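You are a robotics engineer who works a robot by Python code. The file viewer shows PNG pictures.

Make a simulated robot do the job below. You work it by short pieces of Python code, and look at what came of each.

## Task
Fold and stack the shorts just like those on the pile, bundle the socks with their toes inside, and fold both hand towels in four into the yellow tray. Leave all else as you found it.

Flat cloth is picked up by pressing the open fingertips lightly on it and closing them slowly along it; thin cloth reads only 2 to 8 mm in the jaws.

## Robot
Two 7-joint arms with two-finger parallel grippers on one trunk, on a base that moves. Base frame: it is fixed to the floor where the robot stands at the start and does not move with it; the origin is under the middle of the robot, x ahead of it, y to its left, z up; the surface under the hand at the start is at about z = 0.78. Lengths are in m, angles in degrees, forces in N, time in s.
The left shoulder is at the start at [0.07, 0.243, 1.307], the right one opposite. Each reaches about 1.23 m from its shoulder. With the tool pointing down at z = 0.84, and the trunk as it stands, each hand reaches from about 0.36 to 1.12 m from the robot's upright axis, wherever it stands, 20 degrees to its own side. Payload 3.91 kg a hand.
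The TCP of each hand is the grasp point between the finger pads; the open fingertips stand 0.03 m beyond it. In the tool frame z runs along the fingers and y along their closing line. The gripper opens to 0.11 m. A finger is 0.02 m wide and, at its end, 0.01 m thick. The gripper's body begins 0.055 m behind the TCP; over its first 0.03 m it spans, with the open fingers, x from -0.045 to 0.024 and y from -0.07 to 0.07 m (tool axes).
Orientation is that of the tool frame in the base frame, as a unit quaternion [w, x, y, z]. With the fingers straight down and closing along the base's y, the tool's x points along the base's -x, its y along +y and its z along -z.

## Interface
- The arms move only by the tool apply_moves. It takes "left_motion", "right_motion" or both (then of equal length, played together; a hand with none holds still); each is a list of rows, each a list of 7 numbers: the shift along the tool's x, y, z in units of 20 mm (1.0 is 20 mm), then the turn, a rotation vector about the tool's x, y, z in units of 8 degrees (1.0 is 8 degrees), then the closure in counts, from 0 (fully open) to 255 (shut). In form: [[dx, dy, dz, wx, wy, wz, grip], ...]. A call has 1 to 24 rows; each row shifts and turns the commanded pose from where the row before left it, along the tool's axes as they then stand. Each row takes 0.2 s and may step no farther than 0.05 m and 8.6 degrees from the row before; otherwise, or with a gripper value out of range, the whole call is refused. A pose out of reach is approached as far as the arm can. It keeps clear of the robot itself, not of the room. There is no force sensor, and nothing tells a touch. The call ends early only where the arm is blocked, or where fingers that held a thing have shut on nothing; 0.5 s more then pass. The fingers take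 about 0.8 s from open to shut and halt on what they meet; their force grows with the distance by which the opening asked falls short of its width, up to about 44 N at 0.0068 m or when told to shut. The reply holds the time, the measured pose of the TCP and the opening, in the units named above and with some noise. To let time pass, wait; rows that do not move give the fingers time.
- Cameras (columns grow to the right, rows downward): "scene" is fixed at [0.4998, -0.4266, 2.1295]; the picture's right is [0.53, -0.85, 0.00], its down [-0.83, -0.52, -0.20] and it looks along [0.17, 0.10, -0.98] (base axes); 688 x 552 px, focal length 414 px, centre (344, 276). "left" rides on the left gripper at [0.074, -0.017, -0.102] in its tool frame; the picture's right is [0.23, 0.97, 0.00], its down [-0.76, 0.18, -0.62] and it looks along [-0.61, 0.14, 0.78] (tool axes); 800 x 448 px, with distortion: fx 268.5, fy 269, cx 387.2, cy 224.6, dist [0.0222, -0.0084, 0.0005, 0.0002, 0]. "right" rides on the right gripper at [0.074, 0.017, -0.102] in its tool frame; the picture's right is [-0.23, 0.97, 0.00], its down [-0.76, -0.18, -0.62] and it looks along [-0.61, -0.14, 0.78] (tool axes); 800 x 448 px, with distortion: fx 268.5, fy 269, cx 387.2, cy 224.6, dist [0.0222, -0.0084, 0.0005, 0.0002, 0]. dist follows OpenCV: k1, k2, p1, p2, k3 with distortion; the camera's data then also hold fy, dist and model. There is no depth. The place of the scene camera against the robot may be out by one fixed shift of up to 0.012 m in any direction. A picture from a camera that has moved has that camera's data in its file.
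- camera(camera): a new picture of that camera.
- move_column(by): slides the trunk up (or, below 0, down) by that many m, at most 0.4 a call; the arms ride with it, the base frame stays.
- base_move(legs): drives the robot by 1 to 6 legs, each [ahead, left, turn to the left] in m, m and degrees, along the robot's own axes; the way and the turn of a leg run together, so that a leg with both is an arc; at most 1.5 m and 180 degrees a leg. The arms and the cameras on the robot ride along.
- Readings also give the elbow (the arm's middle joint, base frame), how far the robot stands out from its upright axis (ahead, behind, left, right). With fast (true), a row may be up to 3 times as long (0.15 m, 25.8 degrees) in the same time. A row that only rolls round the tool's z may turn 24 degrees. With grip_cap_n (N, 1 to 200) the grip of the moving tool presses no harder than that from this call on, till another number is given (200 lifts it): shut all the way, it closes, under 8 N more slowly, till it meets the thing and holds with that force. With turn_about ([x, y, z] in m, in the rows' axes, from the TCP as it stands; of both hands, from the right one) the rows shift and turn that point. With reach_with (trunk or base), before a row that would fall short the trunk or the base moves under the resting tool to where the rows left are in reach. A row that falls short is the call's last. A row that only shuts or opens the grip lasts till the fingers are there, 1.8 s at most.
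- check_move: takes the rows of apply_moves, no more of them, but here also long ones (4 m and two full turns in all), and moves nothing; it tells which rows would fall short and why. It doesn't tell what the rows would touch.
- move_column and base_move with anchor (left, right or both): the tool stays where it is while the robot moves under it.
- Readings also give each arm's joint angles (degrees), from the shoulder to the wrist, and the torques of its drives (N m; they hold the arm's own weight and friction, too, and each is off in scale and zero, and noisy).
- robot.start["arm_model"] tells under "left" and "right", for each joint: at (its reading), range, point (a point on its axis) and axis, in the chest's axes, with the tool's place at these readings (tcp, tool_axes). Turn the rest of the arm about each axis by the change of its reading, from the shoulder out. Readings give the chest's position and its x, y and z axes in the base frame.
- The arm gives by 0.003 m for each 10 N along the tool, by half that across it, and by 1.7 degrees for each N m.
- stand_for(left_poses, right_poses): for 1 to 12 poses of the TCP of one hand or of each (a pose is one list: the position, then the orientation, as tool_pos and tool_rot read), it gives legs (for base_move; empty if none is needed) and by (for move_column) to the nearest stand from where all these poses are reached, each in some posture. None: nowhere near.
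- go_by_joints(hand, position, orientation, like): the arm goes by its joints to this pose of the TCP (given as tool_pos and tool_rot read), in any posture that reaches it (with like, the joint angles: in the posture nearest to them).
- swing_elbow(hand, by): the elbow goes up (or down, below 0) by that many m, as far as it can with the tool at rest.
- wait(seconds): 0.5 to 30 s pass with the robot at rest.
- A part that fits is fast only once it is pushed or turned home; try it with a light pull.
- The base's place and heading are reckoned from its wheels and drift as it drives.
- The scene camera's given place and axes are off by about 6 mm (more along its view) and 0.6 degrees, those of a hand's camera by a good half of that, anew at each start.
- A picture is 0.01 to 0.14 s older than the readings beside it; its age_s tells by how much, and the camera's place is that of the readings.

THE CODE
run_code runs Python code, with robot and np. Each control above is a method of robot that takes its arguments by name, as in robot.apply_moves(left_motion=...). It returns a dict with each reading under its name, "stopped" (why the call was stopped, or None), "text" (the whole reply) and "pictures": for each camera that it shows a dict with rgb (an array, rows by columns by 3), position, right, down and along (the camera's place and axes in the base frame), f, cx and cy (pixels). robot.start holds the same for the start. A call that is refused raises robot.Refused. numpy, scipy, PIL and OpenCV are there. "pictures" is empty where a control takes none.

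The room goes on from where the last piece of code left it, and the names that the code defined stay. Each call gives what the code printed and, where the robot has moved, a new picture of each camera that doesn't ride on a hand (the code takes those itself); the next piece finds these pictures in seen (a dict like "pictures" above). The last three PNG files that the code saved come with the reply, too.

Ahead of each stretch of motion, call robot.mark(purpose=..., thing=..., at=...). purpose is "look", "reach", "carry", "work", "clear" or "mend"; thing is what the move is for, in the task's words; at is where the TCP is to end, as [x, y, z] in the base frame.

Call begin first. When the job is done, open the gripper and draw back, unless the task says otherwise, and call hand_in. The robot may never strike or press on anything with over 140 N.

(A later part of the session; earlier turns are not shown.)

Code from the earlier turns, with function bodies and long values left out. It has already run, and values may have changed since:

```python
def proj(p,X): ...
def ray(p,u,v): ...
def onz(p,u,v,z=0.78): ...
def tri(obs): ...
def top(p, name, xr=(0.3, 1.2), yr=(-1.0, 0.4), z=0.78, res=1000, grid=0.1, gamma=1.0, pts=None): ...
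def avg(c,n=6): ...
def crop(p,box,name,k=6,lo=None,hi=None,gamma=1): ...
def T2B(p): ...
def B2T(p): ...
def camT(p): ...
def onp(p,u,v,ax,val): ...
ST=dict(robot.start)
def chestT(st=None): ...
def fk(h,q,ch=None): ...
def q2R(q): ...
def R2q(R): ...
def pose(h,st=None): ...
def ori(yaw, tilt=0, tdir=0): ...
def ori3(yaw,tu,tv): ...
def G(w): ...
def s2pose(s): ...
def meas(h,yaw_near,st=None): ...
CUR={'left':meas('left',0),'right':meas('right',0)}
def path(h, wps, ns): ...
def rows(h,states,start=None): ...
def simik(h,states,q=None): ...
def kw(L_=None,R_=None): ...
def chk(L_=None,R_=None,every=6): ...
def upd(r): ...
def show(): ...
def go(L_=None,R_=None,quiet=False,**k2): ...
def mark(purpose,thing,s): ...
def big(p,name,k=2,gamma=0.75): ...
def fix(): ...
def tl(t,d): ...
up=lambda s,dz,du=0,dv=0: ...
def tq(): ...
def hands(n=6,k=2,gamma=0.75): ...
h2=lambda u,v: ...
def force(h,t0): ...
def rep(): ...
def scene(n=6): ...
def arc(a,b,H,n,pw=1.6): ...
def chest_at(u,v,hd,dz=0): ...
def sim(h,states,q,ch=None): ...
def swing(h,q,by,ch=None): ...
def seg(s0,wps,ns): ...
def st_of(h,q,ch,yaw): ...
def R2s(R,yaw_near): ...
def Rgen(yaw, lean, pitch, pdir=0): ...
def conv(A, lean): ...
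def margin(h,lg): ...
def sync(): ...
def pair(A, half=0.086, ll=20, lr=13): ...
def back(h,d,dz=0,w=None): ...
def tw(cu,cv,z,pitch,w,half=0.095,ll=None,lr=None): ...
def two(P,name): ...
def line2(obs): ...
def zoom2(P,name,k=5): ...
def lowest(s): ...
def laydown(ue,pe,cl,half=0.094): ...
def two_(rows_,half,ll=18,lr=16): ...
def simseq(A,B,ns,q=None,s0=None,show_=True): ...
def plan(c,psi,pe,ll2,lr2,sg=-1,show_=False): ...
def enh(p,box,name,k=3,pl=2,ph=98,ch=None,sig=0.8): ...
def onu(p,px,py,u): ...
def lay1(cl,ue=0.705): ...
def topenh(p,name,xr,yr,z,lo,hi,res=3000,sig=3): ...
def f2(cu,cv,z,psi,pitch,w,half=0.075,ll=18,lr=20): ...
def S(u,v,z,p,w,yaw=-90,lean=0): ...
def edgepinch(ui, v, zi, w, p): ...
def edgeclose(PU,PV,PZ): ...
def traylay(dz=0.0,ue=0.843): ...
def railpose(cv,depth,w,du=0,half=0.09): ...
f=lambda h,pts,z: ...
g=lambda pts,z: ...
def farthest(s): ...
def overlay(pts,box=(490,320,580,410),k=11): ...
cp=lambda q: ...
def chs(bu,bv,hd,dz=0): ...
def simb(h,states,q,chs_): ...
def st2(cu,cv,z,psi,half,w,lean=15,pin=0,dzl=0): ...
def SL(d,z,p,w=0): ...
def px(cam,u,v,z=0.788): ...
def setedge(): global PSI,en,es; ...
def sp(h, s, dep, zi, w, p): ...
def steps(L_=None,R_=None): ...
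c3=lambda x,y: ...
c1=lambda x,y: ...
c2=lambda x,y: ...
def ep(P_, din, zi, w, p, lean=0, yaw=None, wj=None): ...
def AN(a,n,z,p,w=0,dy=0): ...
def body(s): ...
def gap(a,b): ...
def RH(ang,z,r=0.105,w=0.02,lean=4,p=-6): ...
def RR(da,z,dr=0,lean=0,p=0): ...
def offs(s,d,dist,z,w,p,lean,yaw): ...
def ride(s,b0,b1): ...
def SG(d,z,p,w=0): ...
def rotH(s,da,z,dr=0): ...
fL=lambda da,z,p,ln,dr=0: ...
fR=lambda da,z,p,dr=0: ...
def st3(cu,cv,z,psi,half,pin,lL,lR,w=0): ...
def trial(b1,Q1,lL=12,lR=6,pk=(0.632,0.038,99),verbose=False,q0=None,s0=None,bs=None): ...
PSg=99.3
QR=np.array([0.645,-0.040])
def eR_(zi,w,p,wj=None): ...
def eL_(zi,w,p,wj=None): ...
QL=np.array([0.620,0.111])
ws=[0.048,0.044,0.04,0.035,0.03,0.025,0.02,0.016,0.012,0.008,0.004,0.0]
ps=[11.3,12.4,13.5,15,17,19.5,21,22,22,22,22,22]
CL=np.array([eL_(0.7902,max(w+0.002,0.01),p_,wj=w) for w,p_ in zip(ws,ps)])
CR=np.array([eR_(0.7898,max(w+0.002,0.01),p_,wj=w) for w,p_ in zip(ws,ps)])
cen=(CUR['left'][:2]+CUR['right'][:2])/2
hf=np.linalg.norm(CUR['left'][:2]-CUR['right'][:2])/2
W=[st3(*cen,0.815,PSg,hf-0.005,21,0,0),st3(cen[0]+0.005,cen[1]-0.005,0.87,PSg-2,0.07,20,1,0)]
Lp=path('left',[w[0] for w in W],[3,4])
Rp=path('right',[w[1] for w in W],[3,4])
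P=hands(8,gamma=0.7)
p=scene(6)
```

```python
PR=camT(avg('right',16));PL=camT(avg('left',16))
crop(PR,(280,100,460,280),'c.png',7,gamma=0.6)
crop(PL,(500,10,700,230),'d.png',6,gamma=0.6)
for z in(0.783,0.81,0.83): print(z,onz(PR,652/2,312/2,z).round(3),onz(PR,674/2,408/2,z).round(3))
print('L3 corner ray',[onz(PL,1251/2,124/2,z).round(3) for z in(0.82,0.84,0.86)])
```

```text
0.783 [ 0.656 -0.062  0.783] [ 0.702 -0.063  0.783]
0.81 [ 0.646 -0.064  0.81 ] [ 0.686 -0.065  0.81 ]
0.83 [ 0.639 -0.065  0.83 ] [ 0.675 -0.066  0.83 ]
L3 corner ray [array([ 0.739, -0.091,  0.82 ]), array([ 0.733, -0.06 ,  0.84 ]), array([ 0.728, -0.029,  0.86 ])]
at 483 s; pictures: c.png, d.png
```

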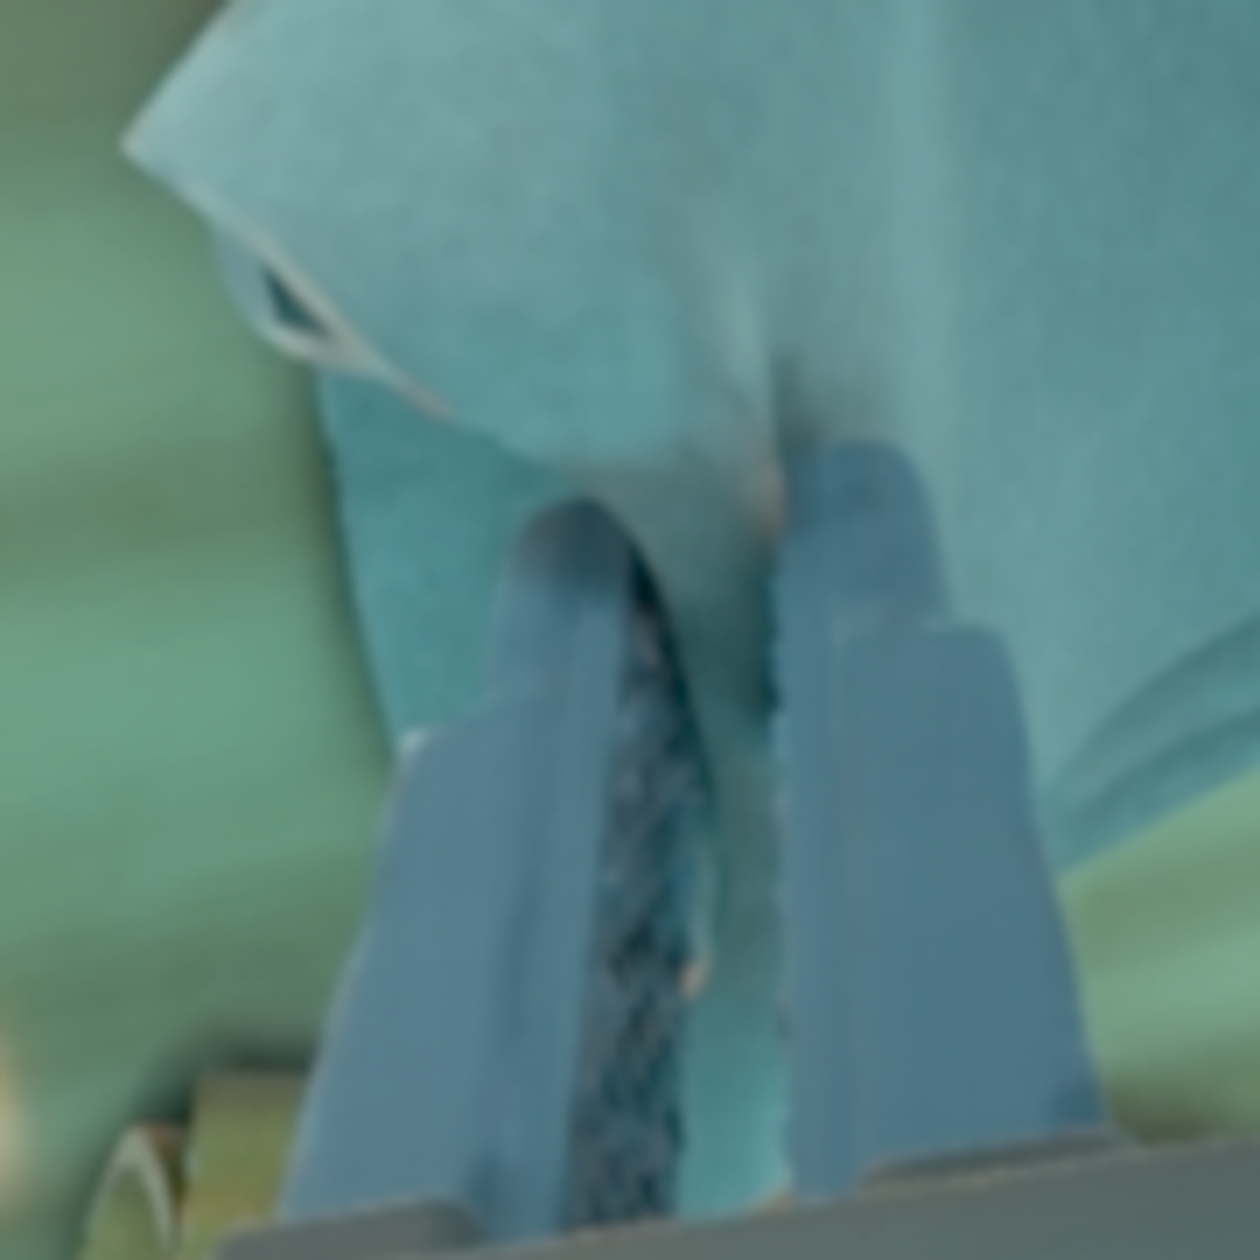

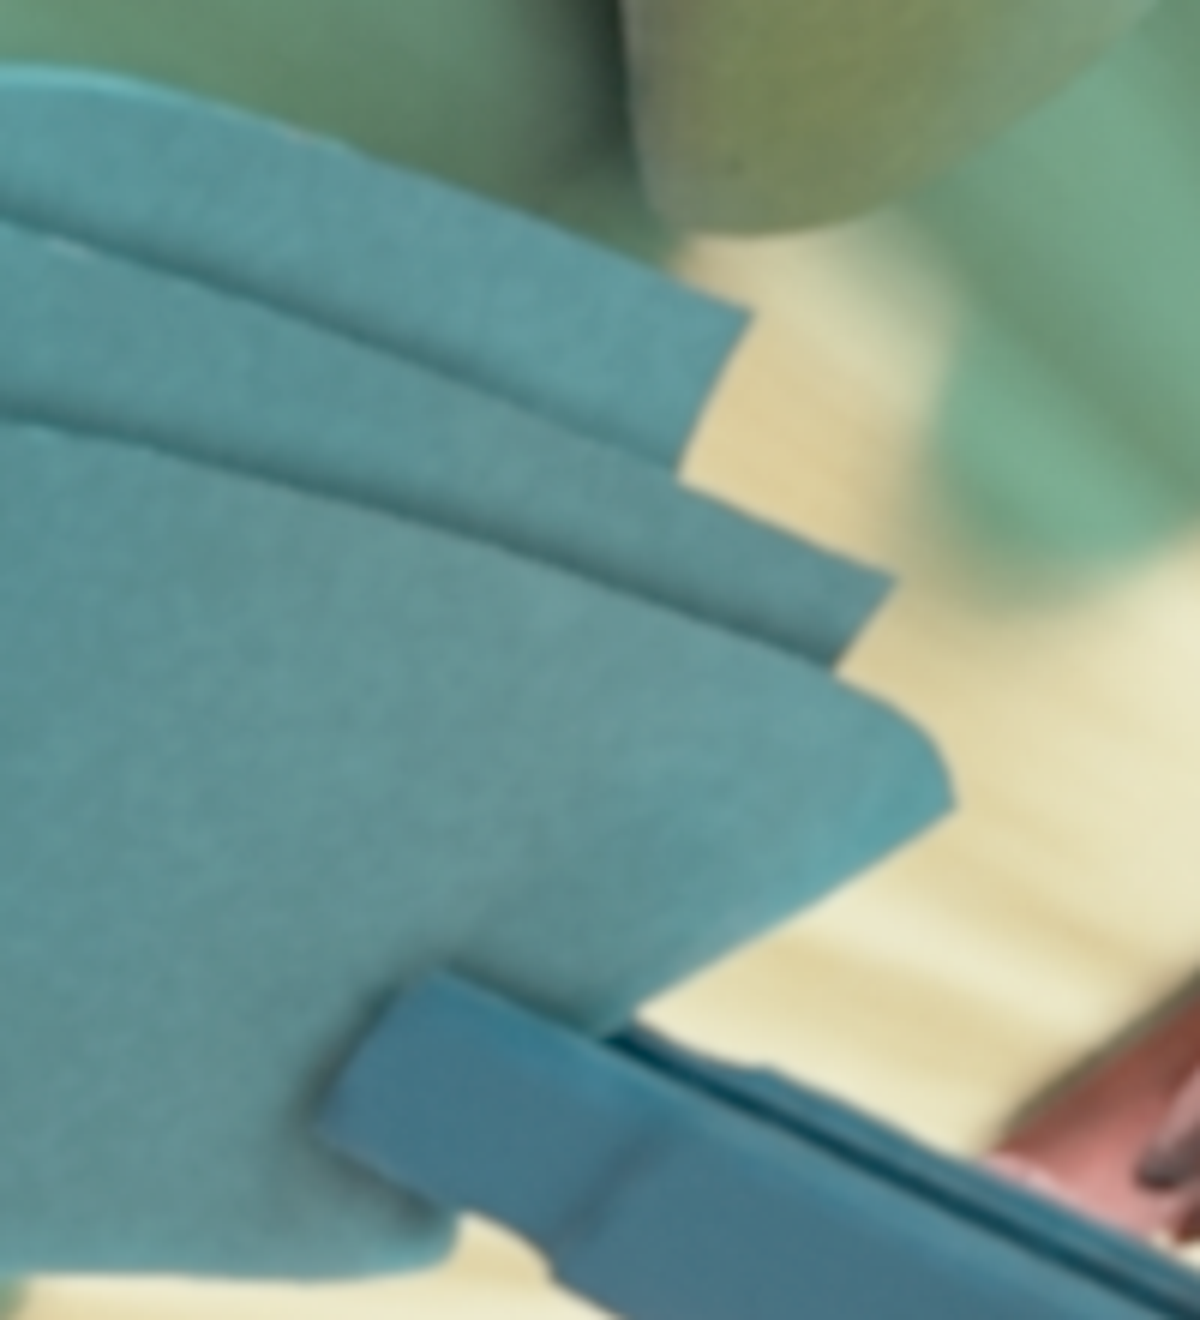

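```python
dg=np.array([np.cos(np.radians(PSg)),np.sin(np.radians(PSg))]);cen2=cen+0.016*dg
W=[st3(*(cen+0.008*dg),0.825,PSg,hf-0.005,21,0,0),st3(*cen2,0.797,PSg,hf,22,0,0)]
Lp=path('left',[w[0] for w in W],[4,3]);Rp=path('right',[w[1] for w in W],[4,3])
QR2=QR+0.016*dg
Rr=seg(Rp[-1],[ep(QR2,PSg,0.803,0.03,12),ep(QR2-0.012*dg,PSg,0.815,0.045,4),ep(QR2+0.01*dg,PSg,0.83,0.062,0)],[3,3,3])
l_=st3(*cen2,0.80,PSg,hf,30,0,0)[0];Lr=seg(Lp[-1],[l_],[9])
Lp=np.vstack([Lp,Lr]);Rp=np.vstack([Rp,Rr]);steps(Lp,Rp);print(robot.check_move(**kw(Lp,Rp))['text'],min(gap(a,b) for a,b in zip(Lp,Rp)),lowest(l_))
mark('mend','grey hand towel',Rp[-1])
go(Lp,Rp)
P=hands(8,gamma=0.7)
top(P['right'],'t1.png',xr=(0.52,0.76),yr=(-0.12,0.2),z=0.80,res=3200,grid=0.02,gamma=0.7);
```

```text
left_motion 16 max step 0.013 m 0.9 deg
right_motion 16 max step 0.012 m 3.6 deg
every row is in reach 0.07053245345461119 (np.float64(0.8386), np.float64(0.795))
left tip [  0.6161   0.1319   0.8016 189.235    4.5867 -29.2214   0.0101] err mm [-0.7  0.5  1.6] elbow [0.47 0.68 1.2 ] q [  71.   61. -108.  126. -119.   39.   87.]
right tip [ 0.6456 -0.0443  0.8321  9.1068  0.0702  0.2463  0.0616] err mm [-0.2  0.6  2.1] elbow [ 0.55 -0.51  1.21] q [  80.   30. -108.  116. -109.   73. -105.]
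at 488 s; pictures: scene, a.png, b.png, t1.png
```

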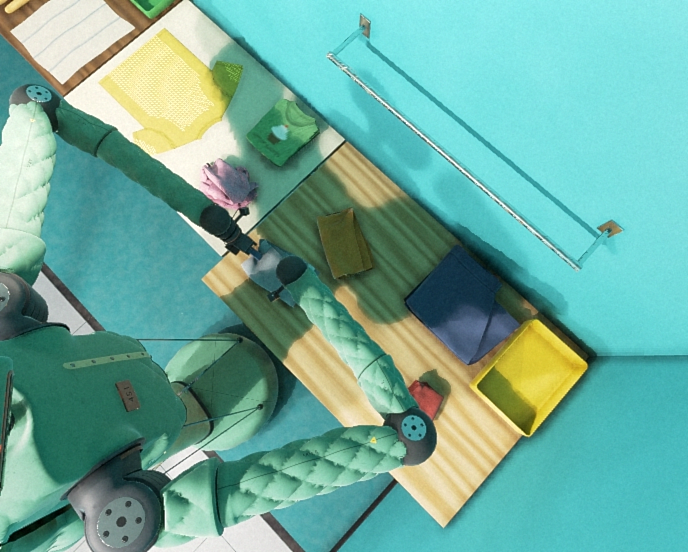

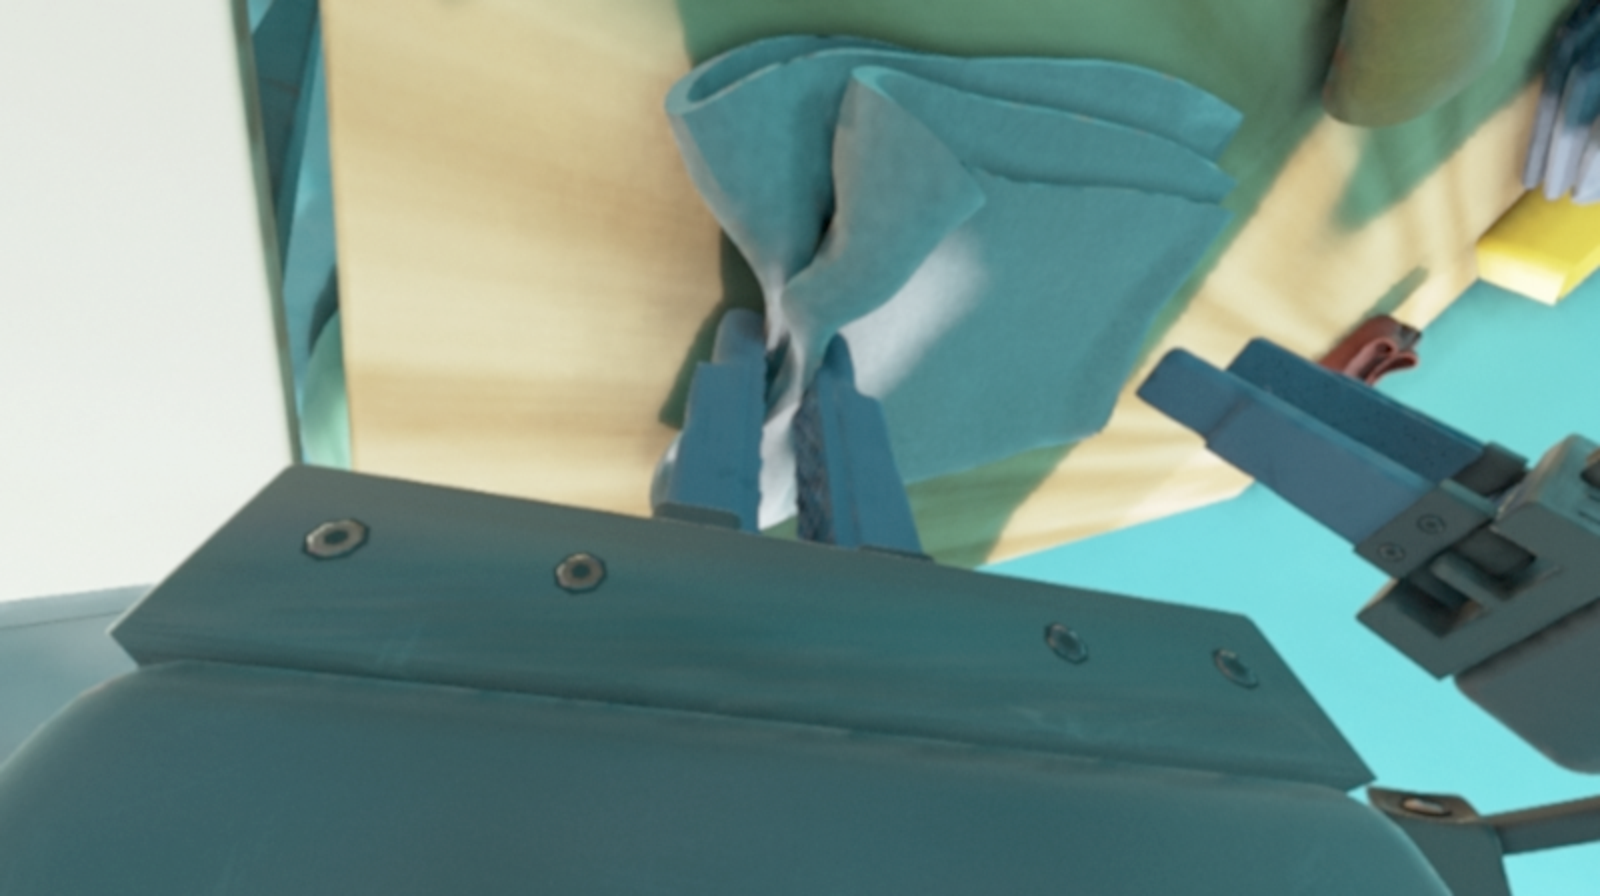

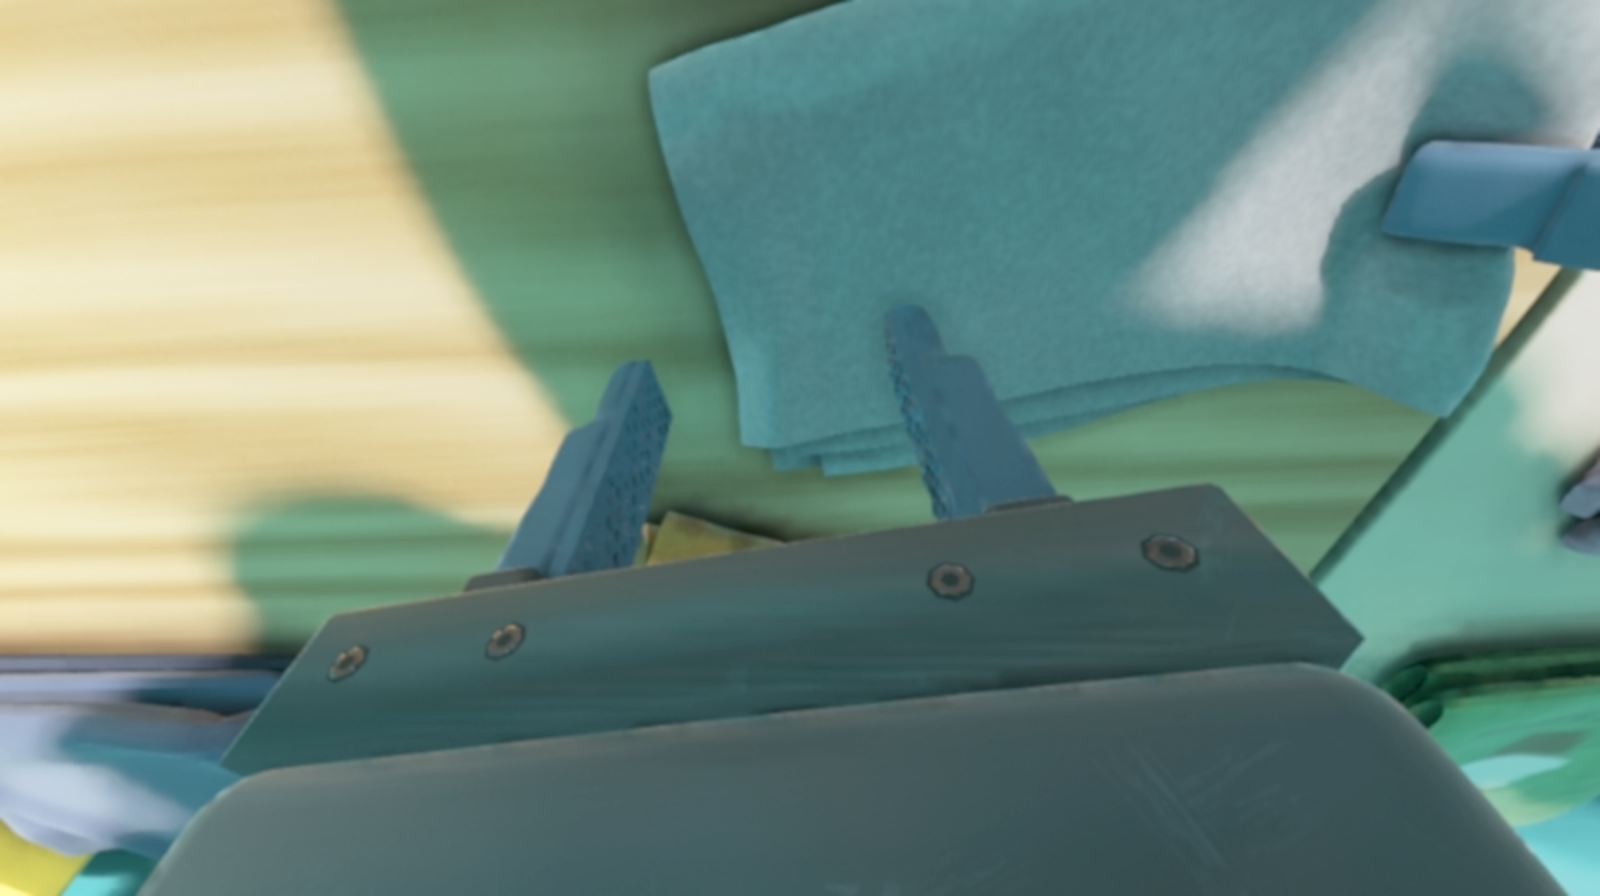

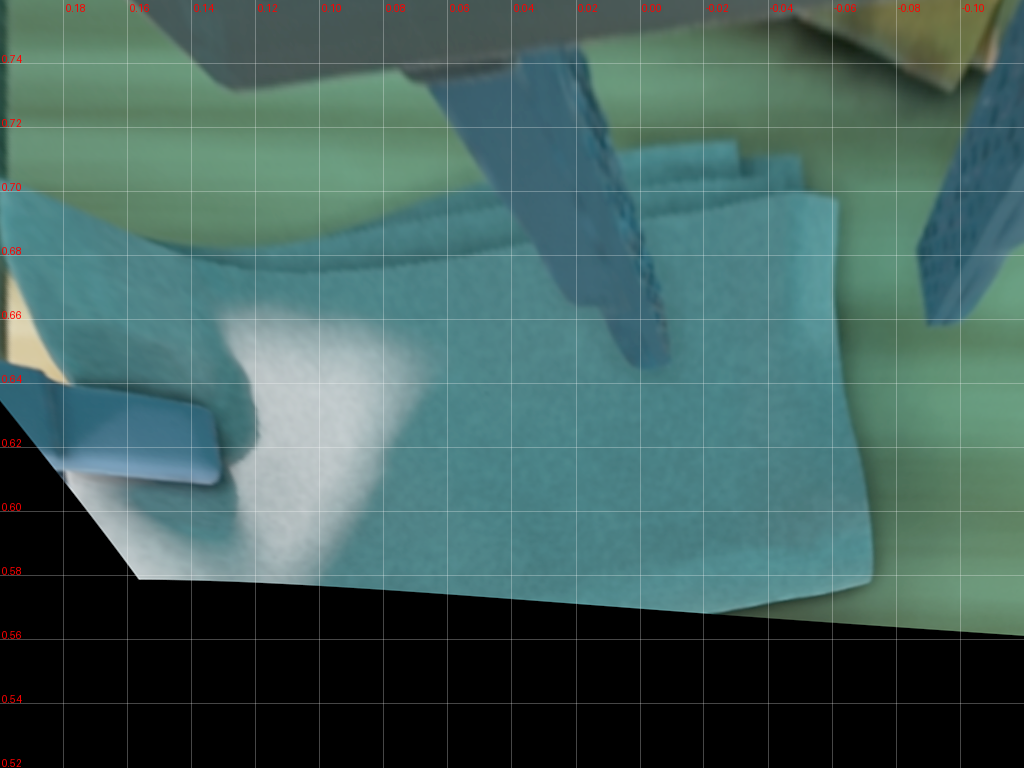

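```python
P=hands(6)
ps=scene(6); top(ps,'c.png',xr=(0.4,1.15),yr=(-0.9,0.3),z=0.79,res=900,grid=0.1);
print(QL,QR,PSg,dg)
```

```text
[0.62  0.111] [ 0.645 -0.04 ] 99.3 [-0.1616  0.9869]
at 488 s; pictures: a.png, b.png, c.png
```

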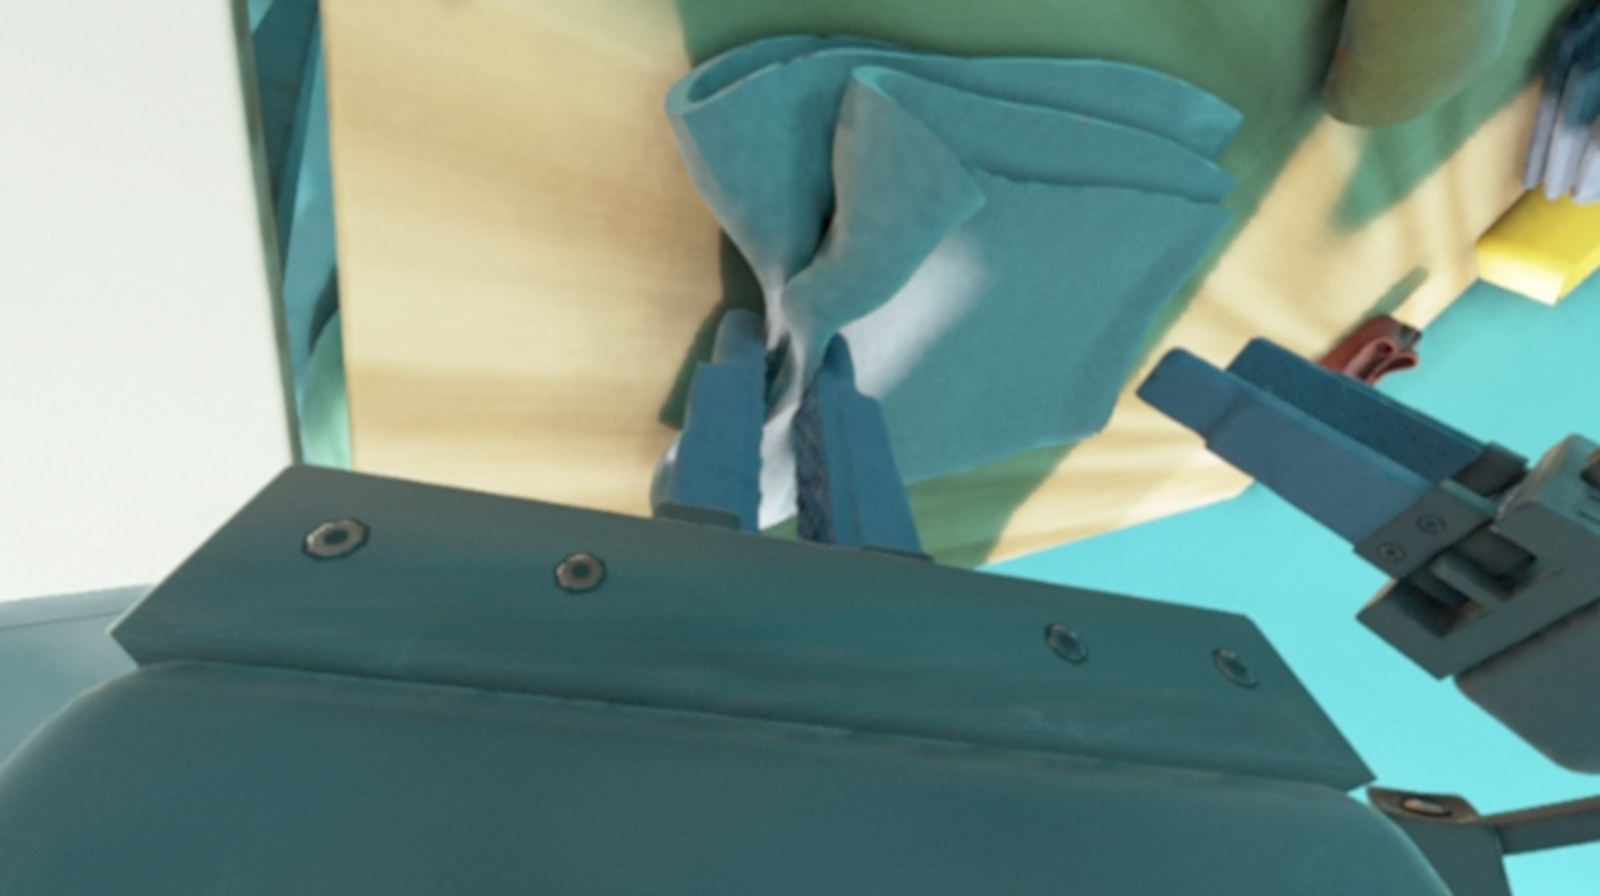

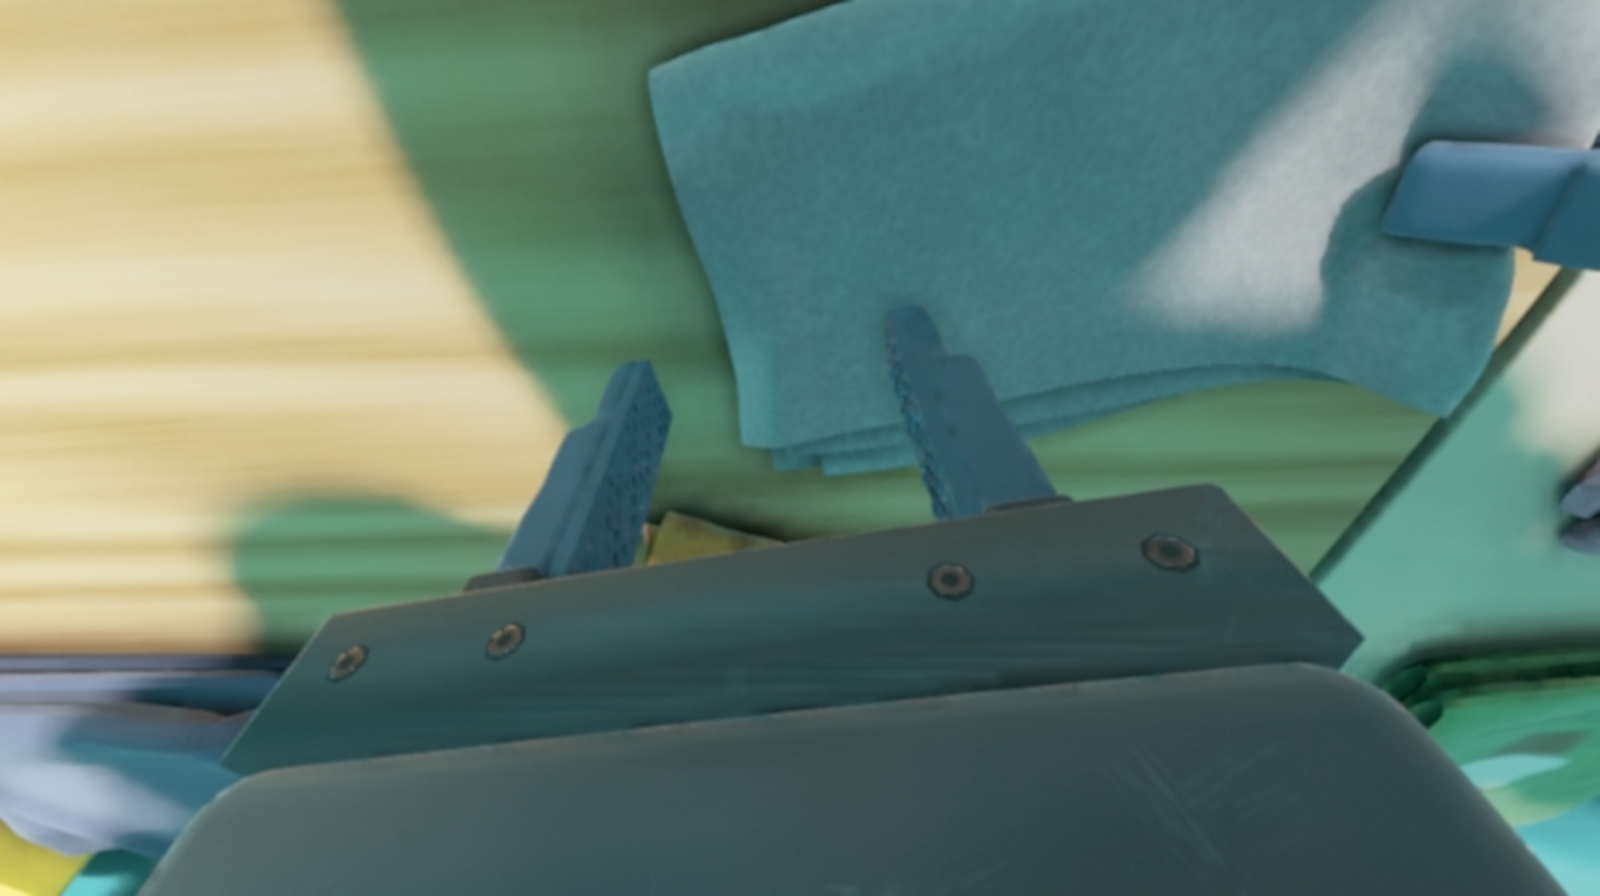

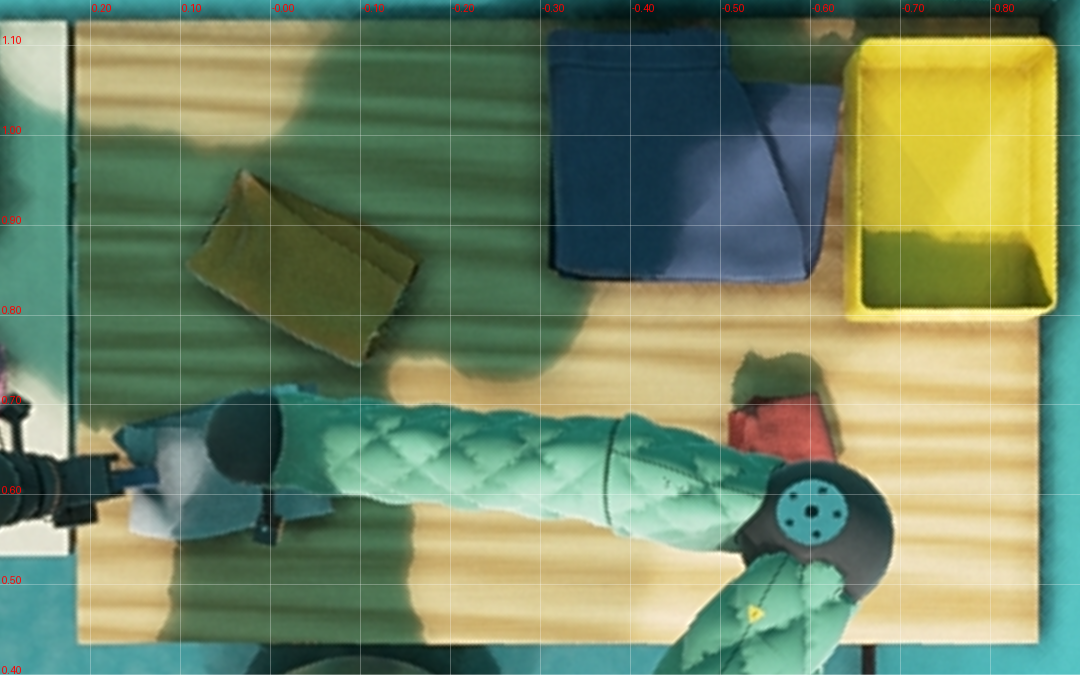

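```python
QR=np.array([0.635,0.019])
for zi,w,p in [(0.81,0.062,0),(0.79,0.062,0),(0.79,0.04,0),(0.79,0.017,0)]:
    s=eR_(zi,w,p);print(s.round(4),'gap %.3f'%gap(CUR['left'],s))
top(P['right'],'a.png',xr=(0.55,0.75),yr=(-0.1,0.16),z=0.80,res=4000,grid=0.02,gamma=0.75,pts=[QR,QR-dg*0.062]);
show()
```

```text
[ 0.64   -0.0116  0.81    9.3     0.      0.      0.062 ] gap 0.057
[ 0.64   -0.0116  0.79    9.3     0.      0.      0.062 ] gap 0.057
[ 0.6382 -0.0007  0.79    9.3     0.      0.      0.04  ] gap 0.046
[0.6364 0.0106 0.79   9.3    0.     0.     0.017 ] gap 0.035
left tip [  0.6161   0.1319   0.8016 189.235    4.5867 -29.2214   0.0101] err mm [-0.7  0.5  1.6] elbow [0.47 0.68 1.2 ] q [  71.   61. -108.  126. -119.   39.   87.]
right tip [ 0.6456 -0.0443  0.8321  9.1068  0.0702  0.2463  0.0616] err mm [-0.2  0.6  2.1] elbow [ 0.55 -0.51  1.21] q [  80.   30. -108.  116. -109.   73. -105.]
at 488 s; pictures: a.png
```

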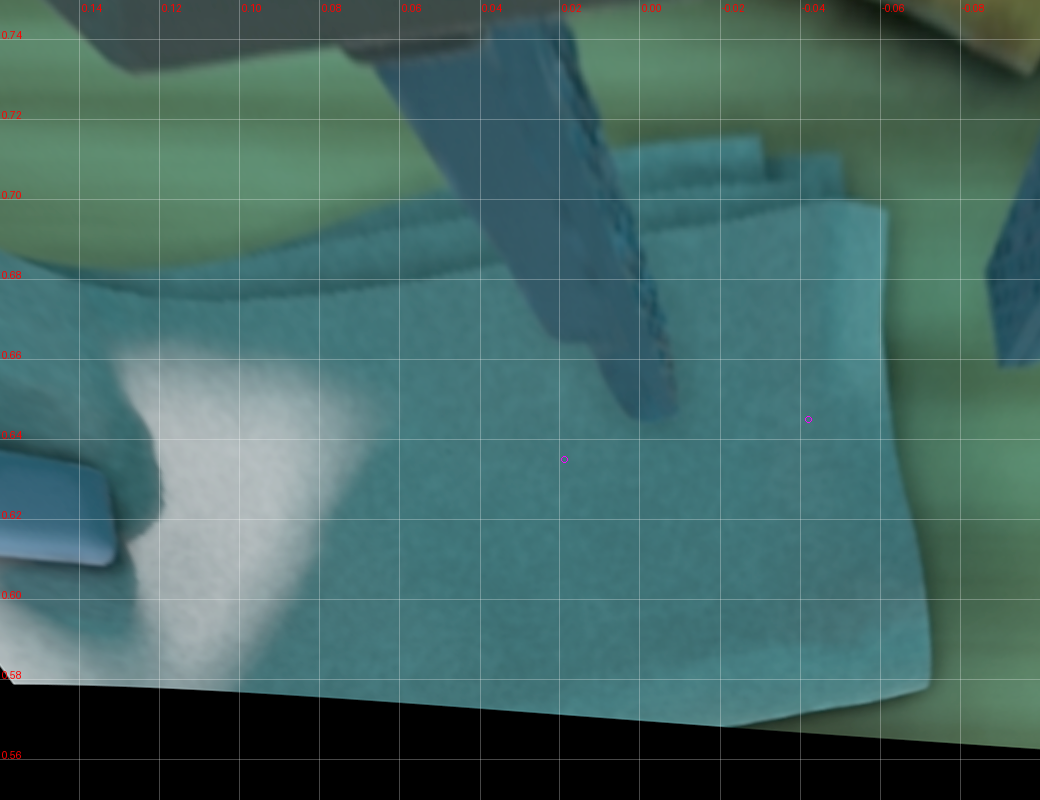

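```python
QR=np.array([0.634,0.024])
t0={h:np.array(ST[h+'_joint torques']) for h in CUR}
s1=eR_(0.812,0.062,0);s2=eR_(0.791,0.062,0)
mark('reach','grey hand towel, free end',s2)
R=path('right',[s1,s2],[3,4]);steps(None,R)
go(None,R,quiet=True);rep()
P=hands(4)
```

```text
right_motion 7 max step 0.019 m 0.0 deg
left cmd z 0.8000 meas z 0.8015 err [-0.8  0.3  1.5] F [-0.4  0.2  1.2] w 0.0101
right cmd z 0.7910 meas z 0.7945 err [-0.1  0.4  3.5] F [ 2.6 -1.2  4.1] w 0.0616
at 489 s; pictures: scene, a.png, b.png
```

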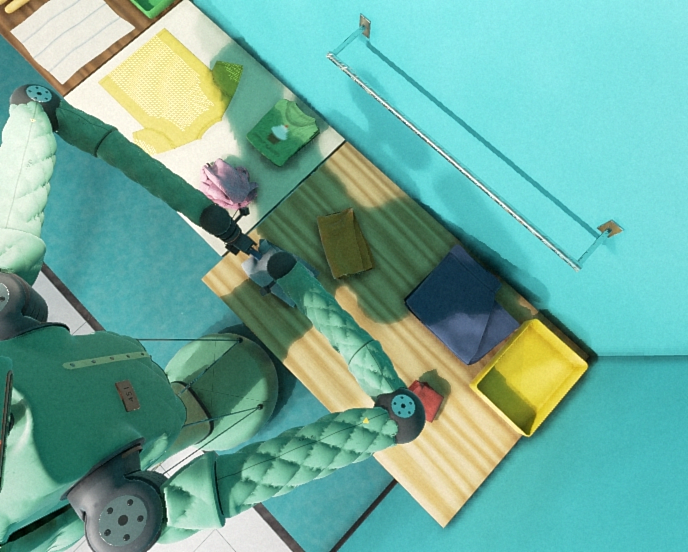

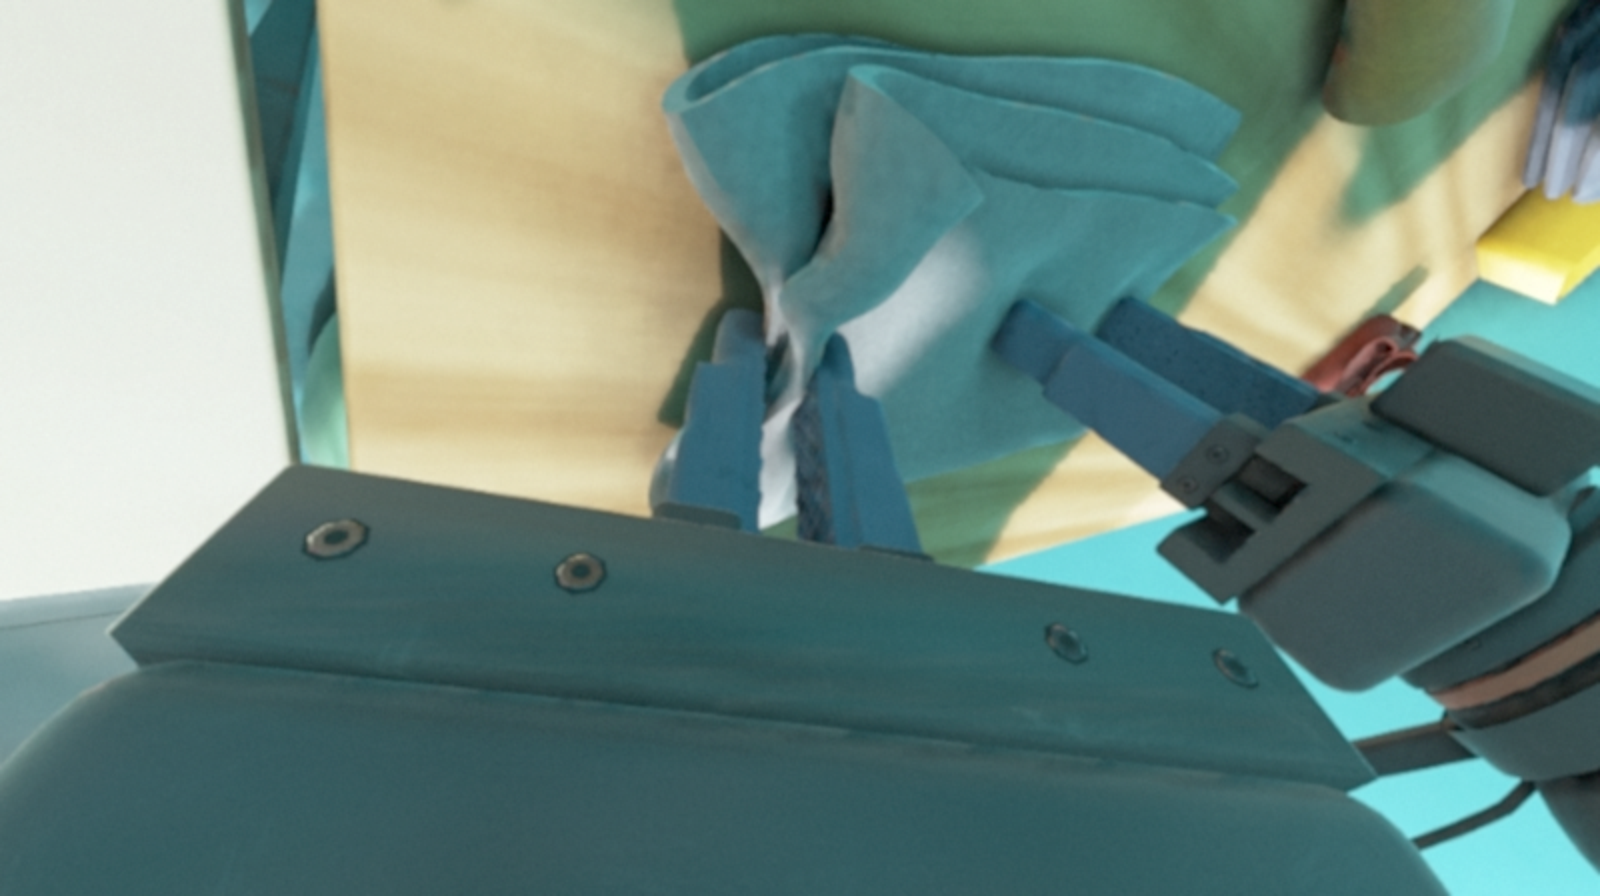

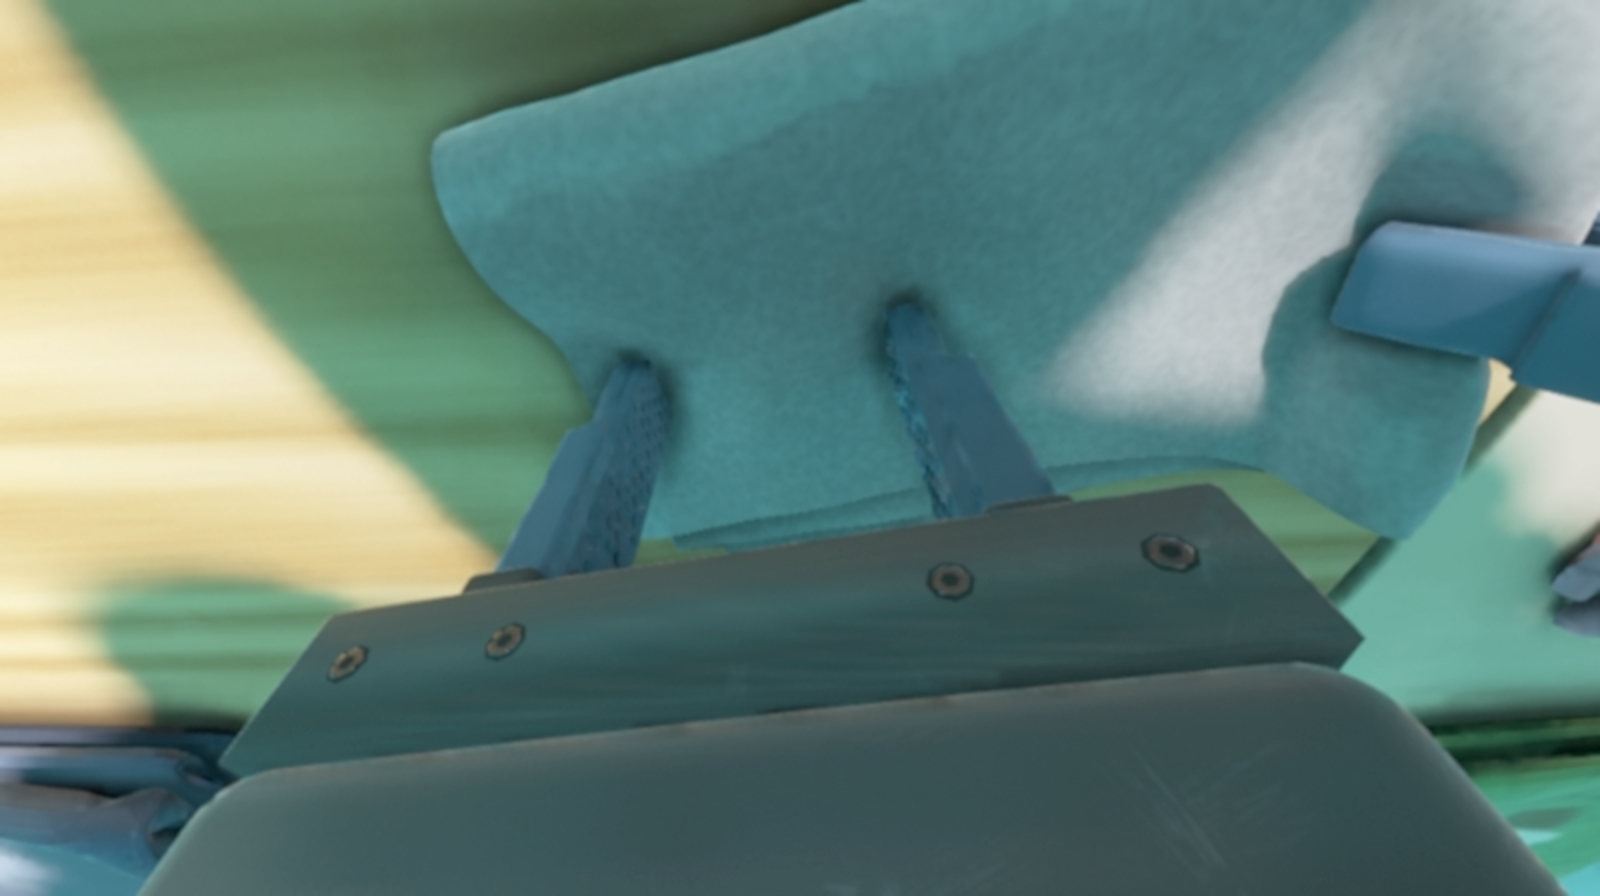

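```python
mark('work','grey hand towel, pinch free end',eR_(0.7905,0.017,0))
R=[eR_(0.7903,w,0) for w in np.linspace(0.058,0.034,7)]
go(None,R,quiet=True);rep()
P=hands(4)
```

```text
left cmd z 0.8000 meas z 0.8015 err [-0.8  0.3  1.5] F [-0.1 -0.7 -0.7] w 0.0101
right cmd z 0.7903 meas z 0.7940 err [ 0.4 -0.3  3.7] F [ 0.4 -2.5  4.4] w 0.0333
at 491 s; pictures: scene, a.png, b.png
```

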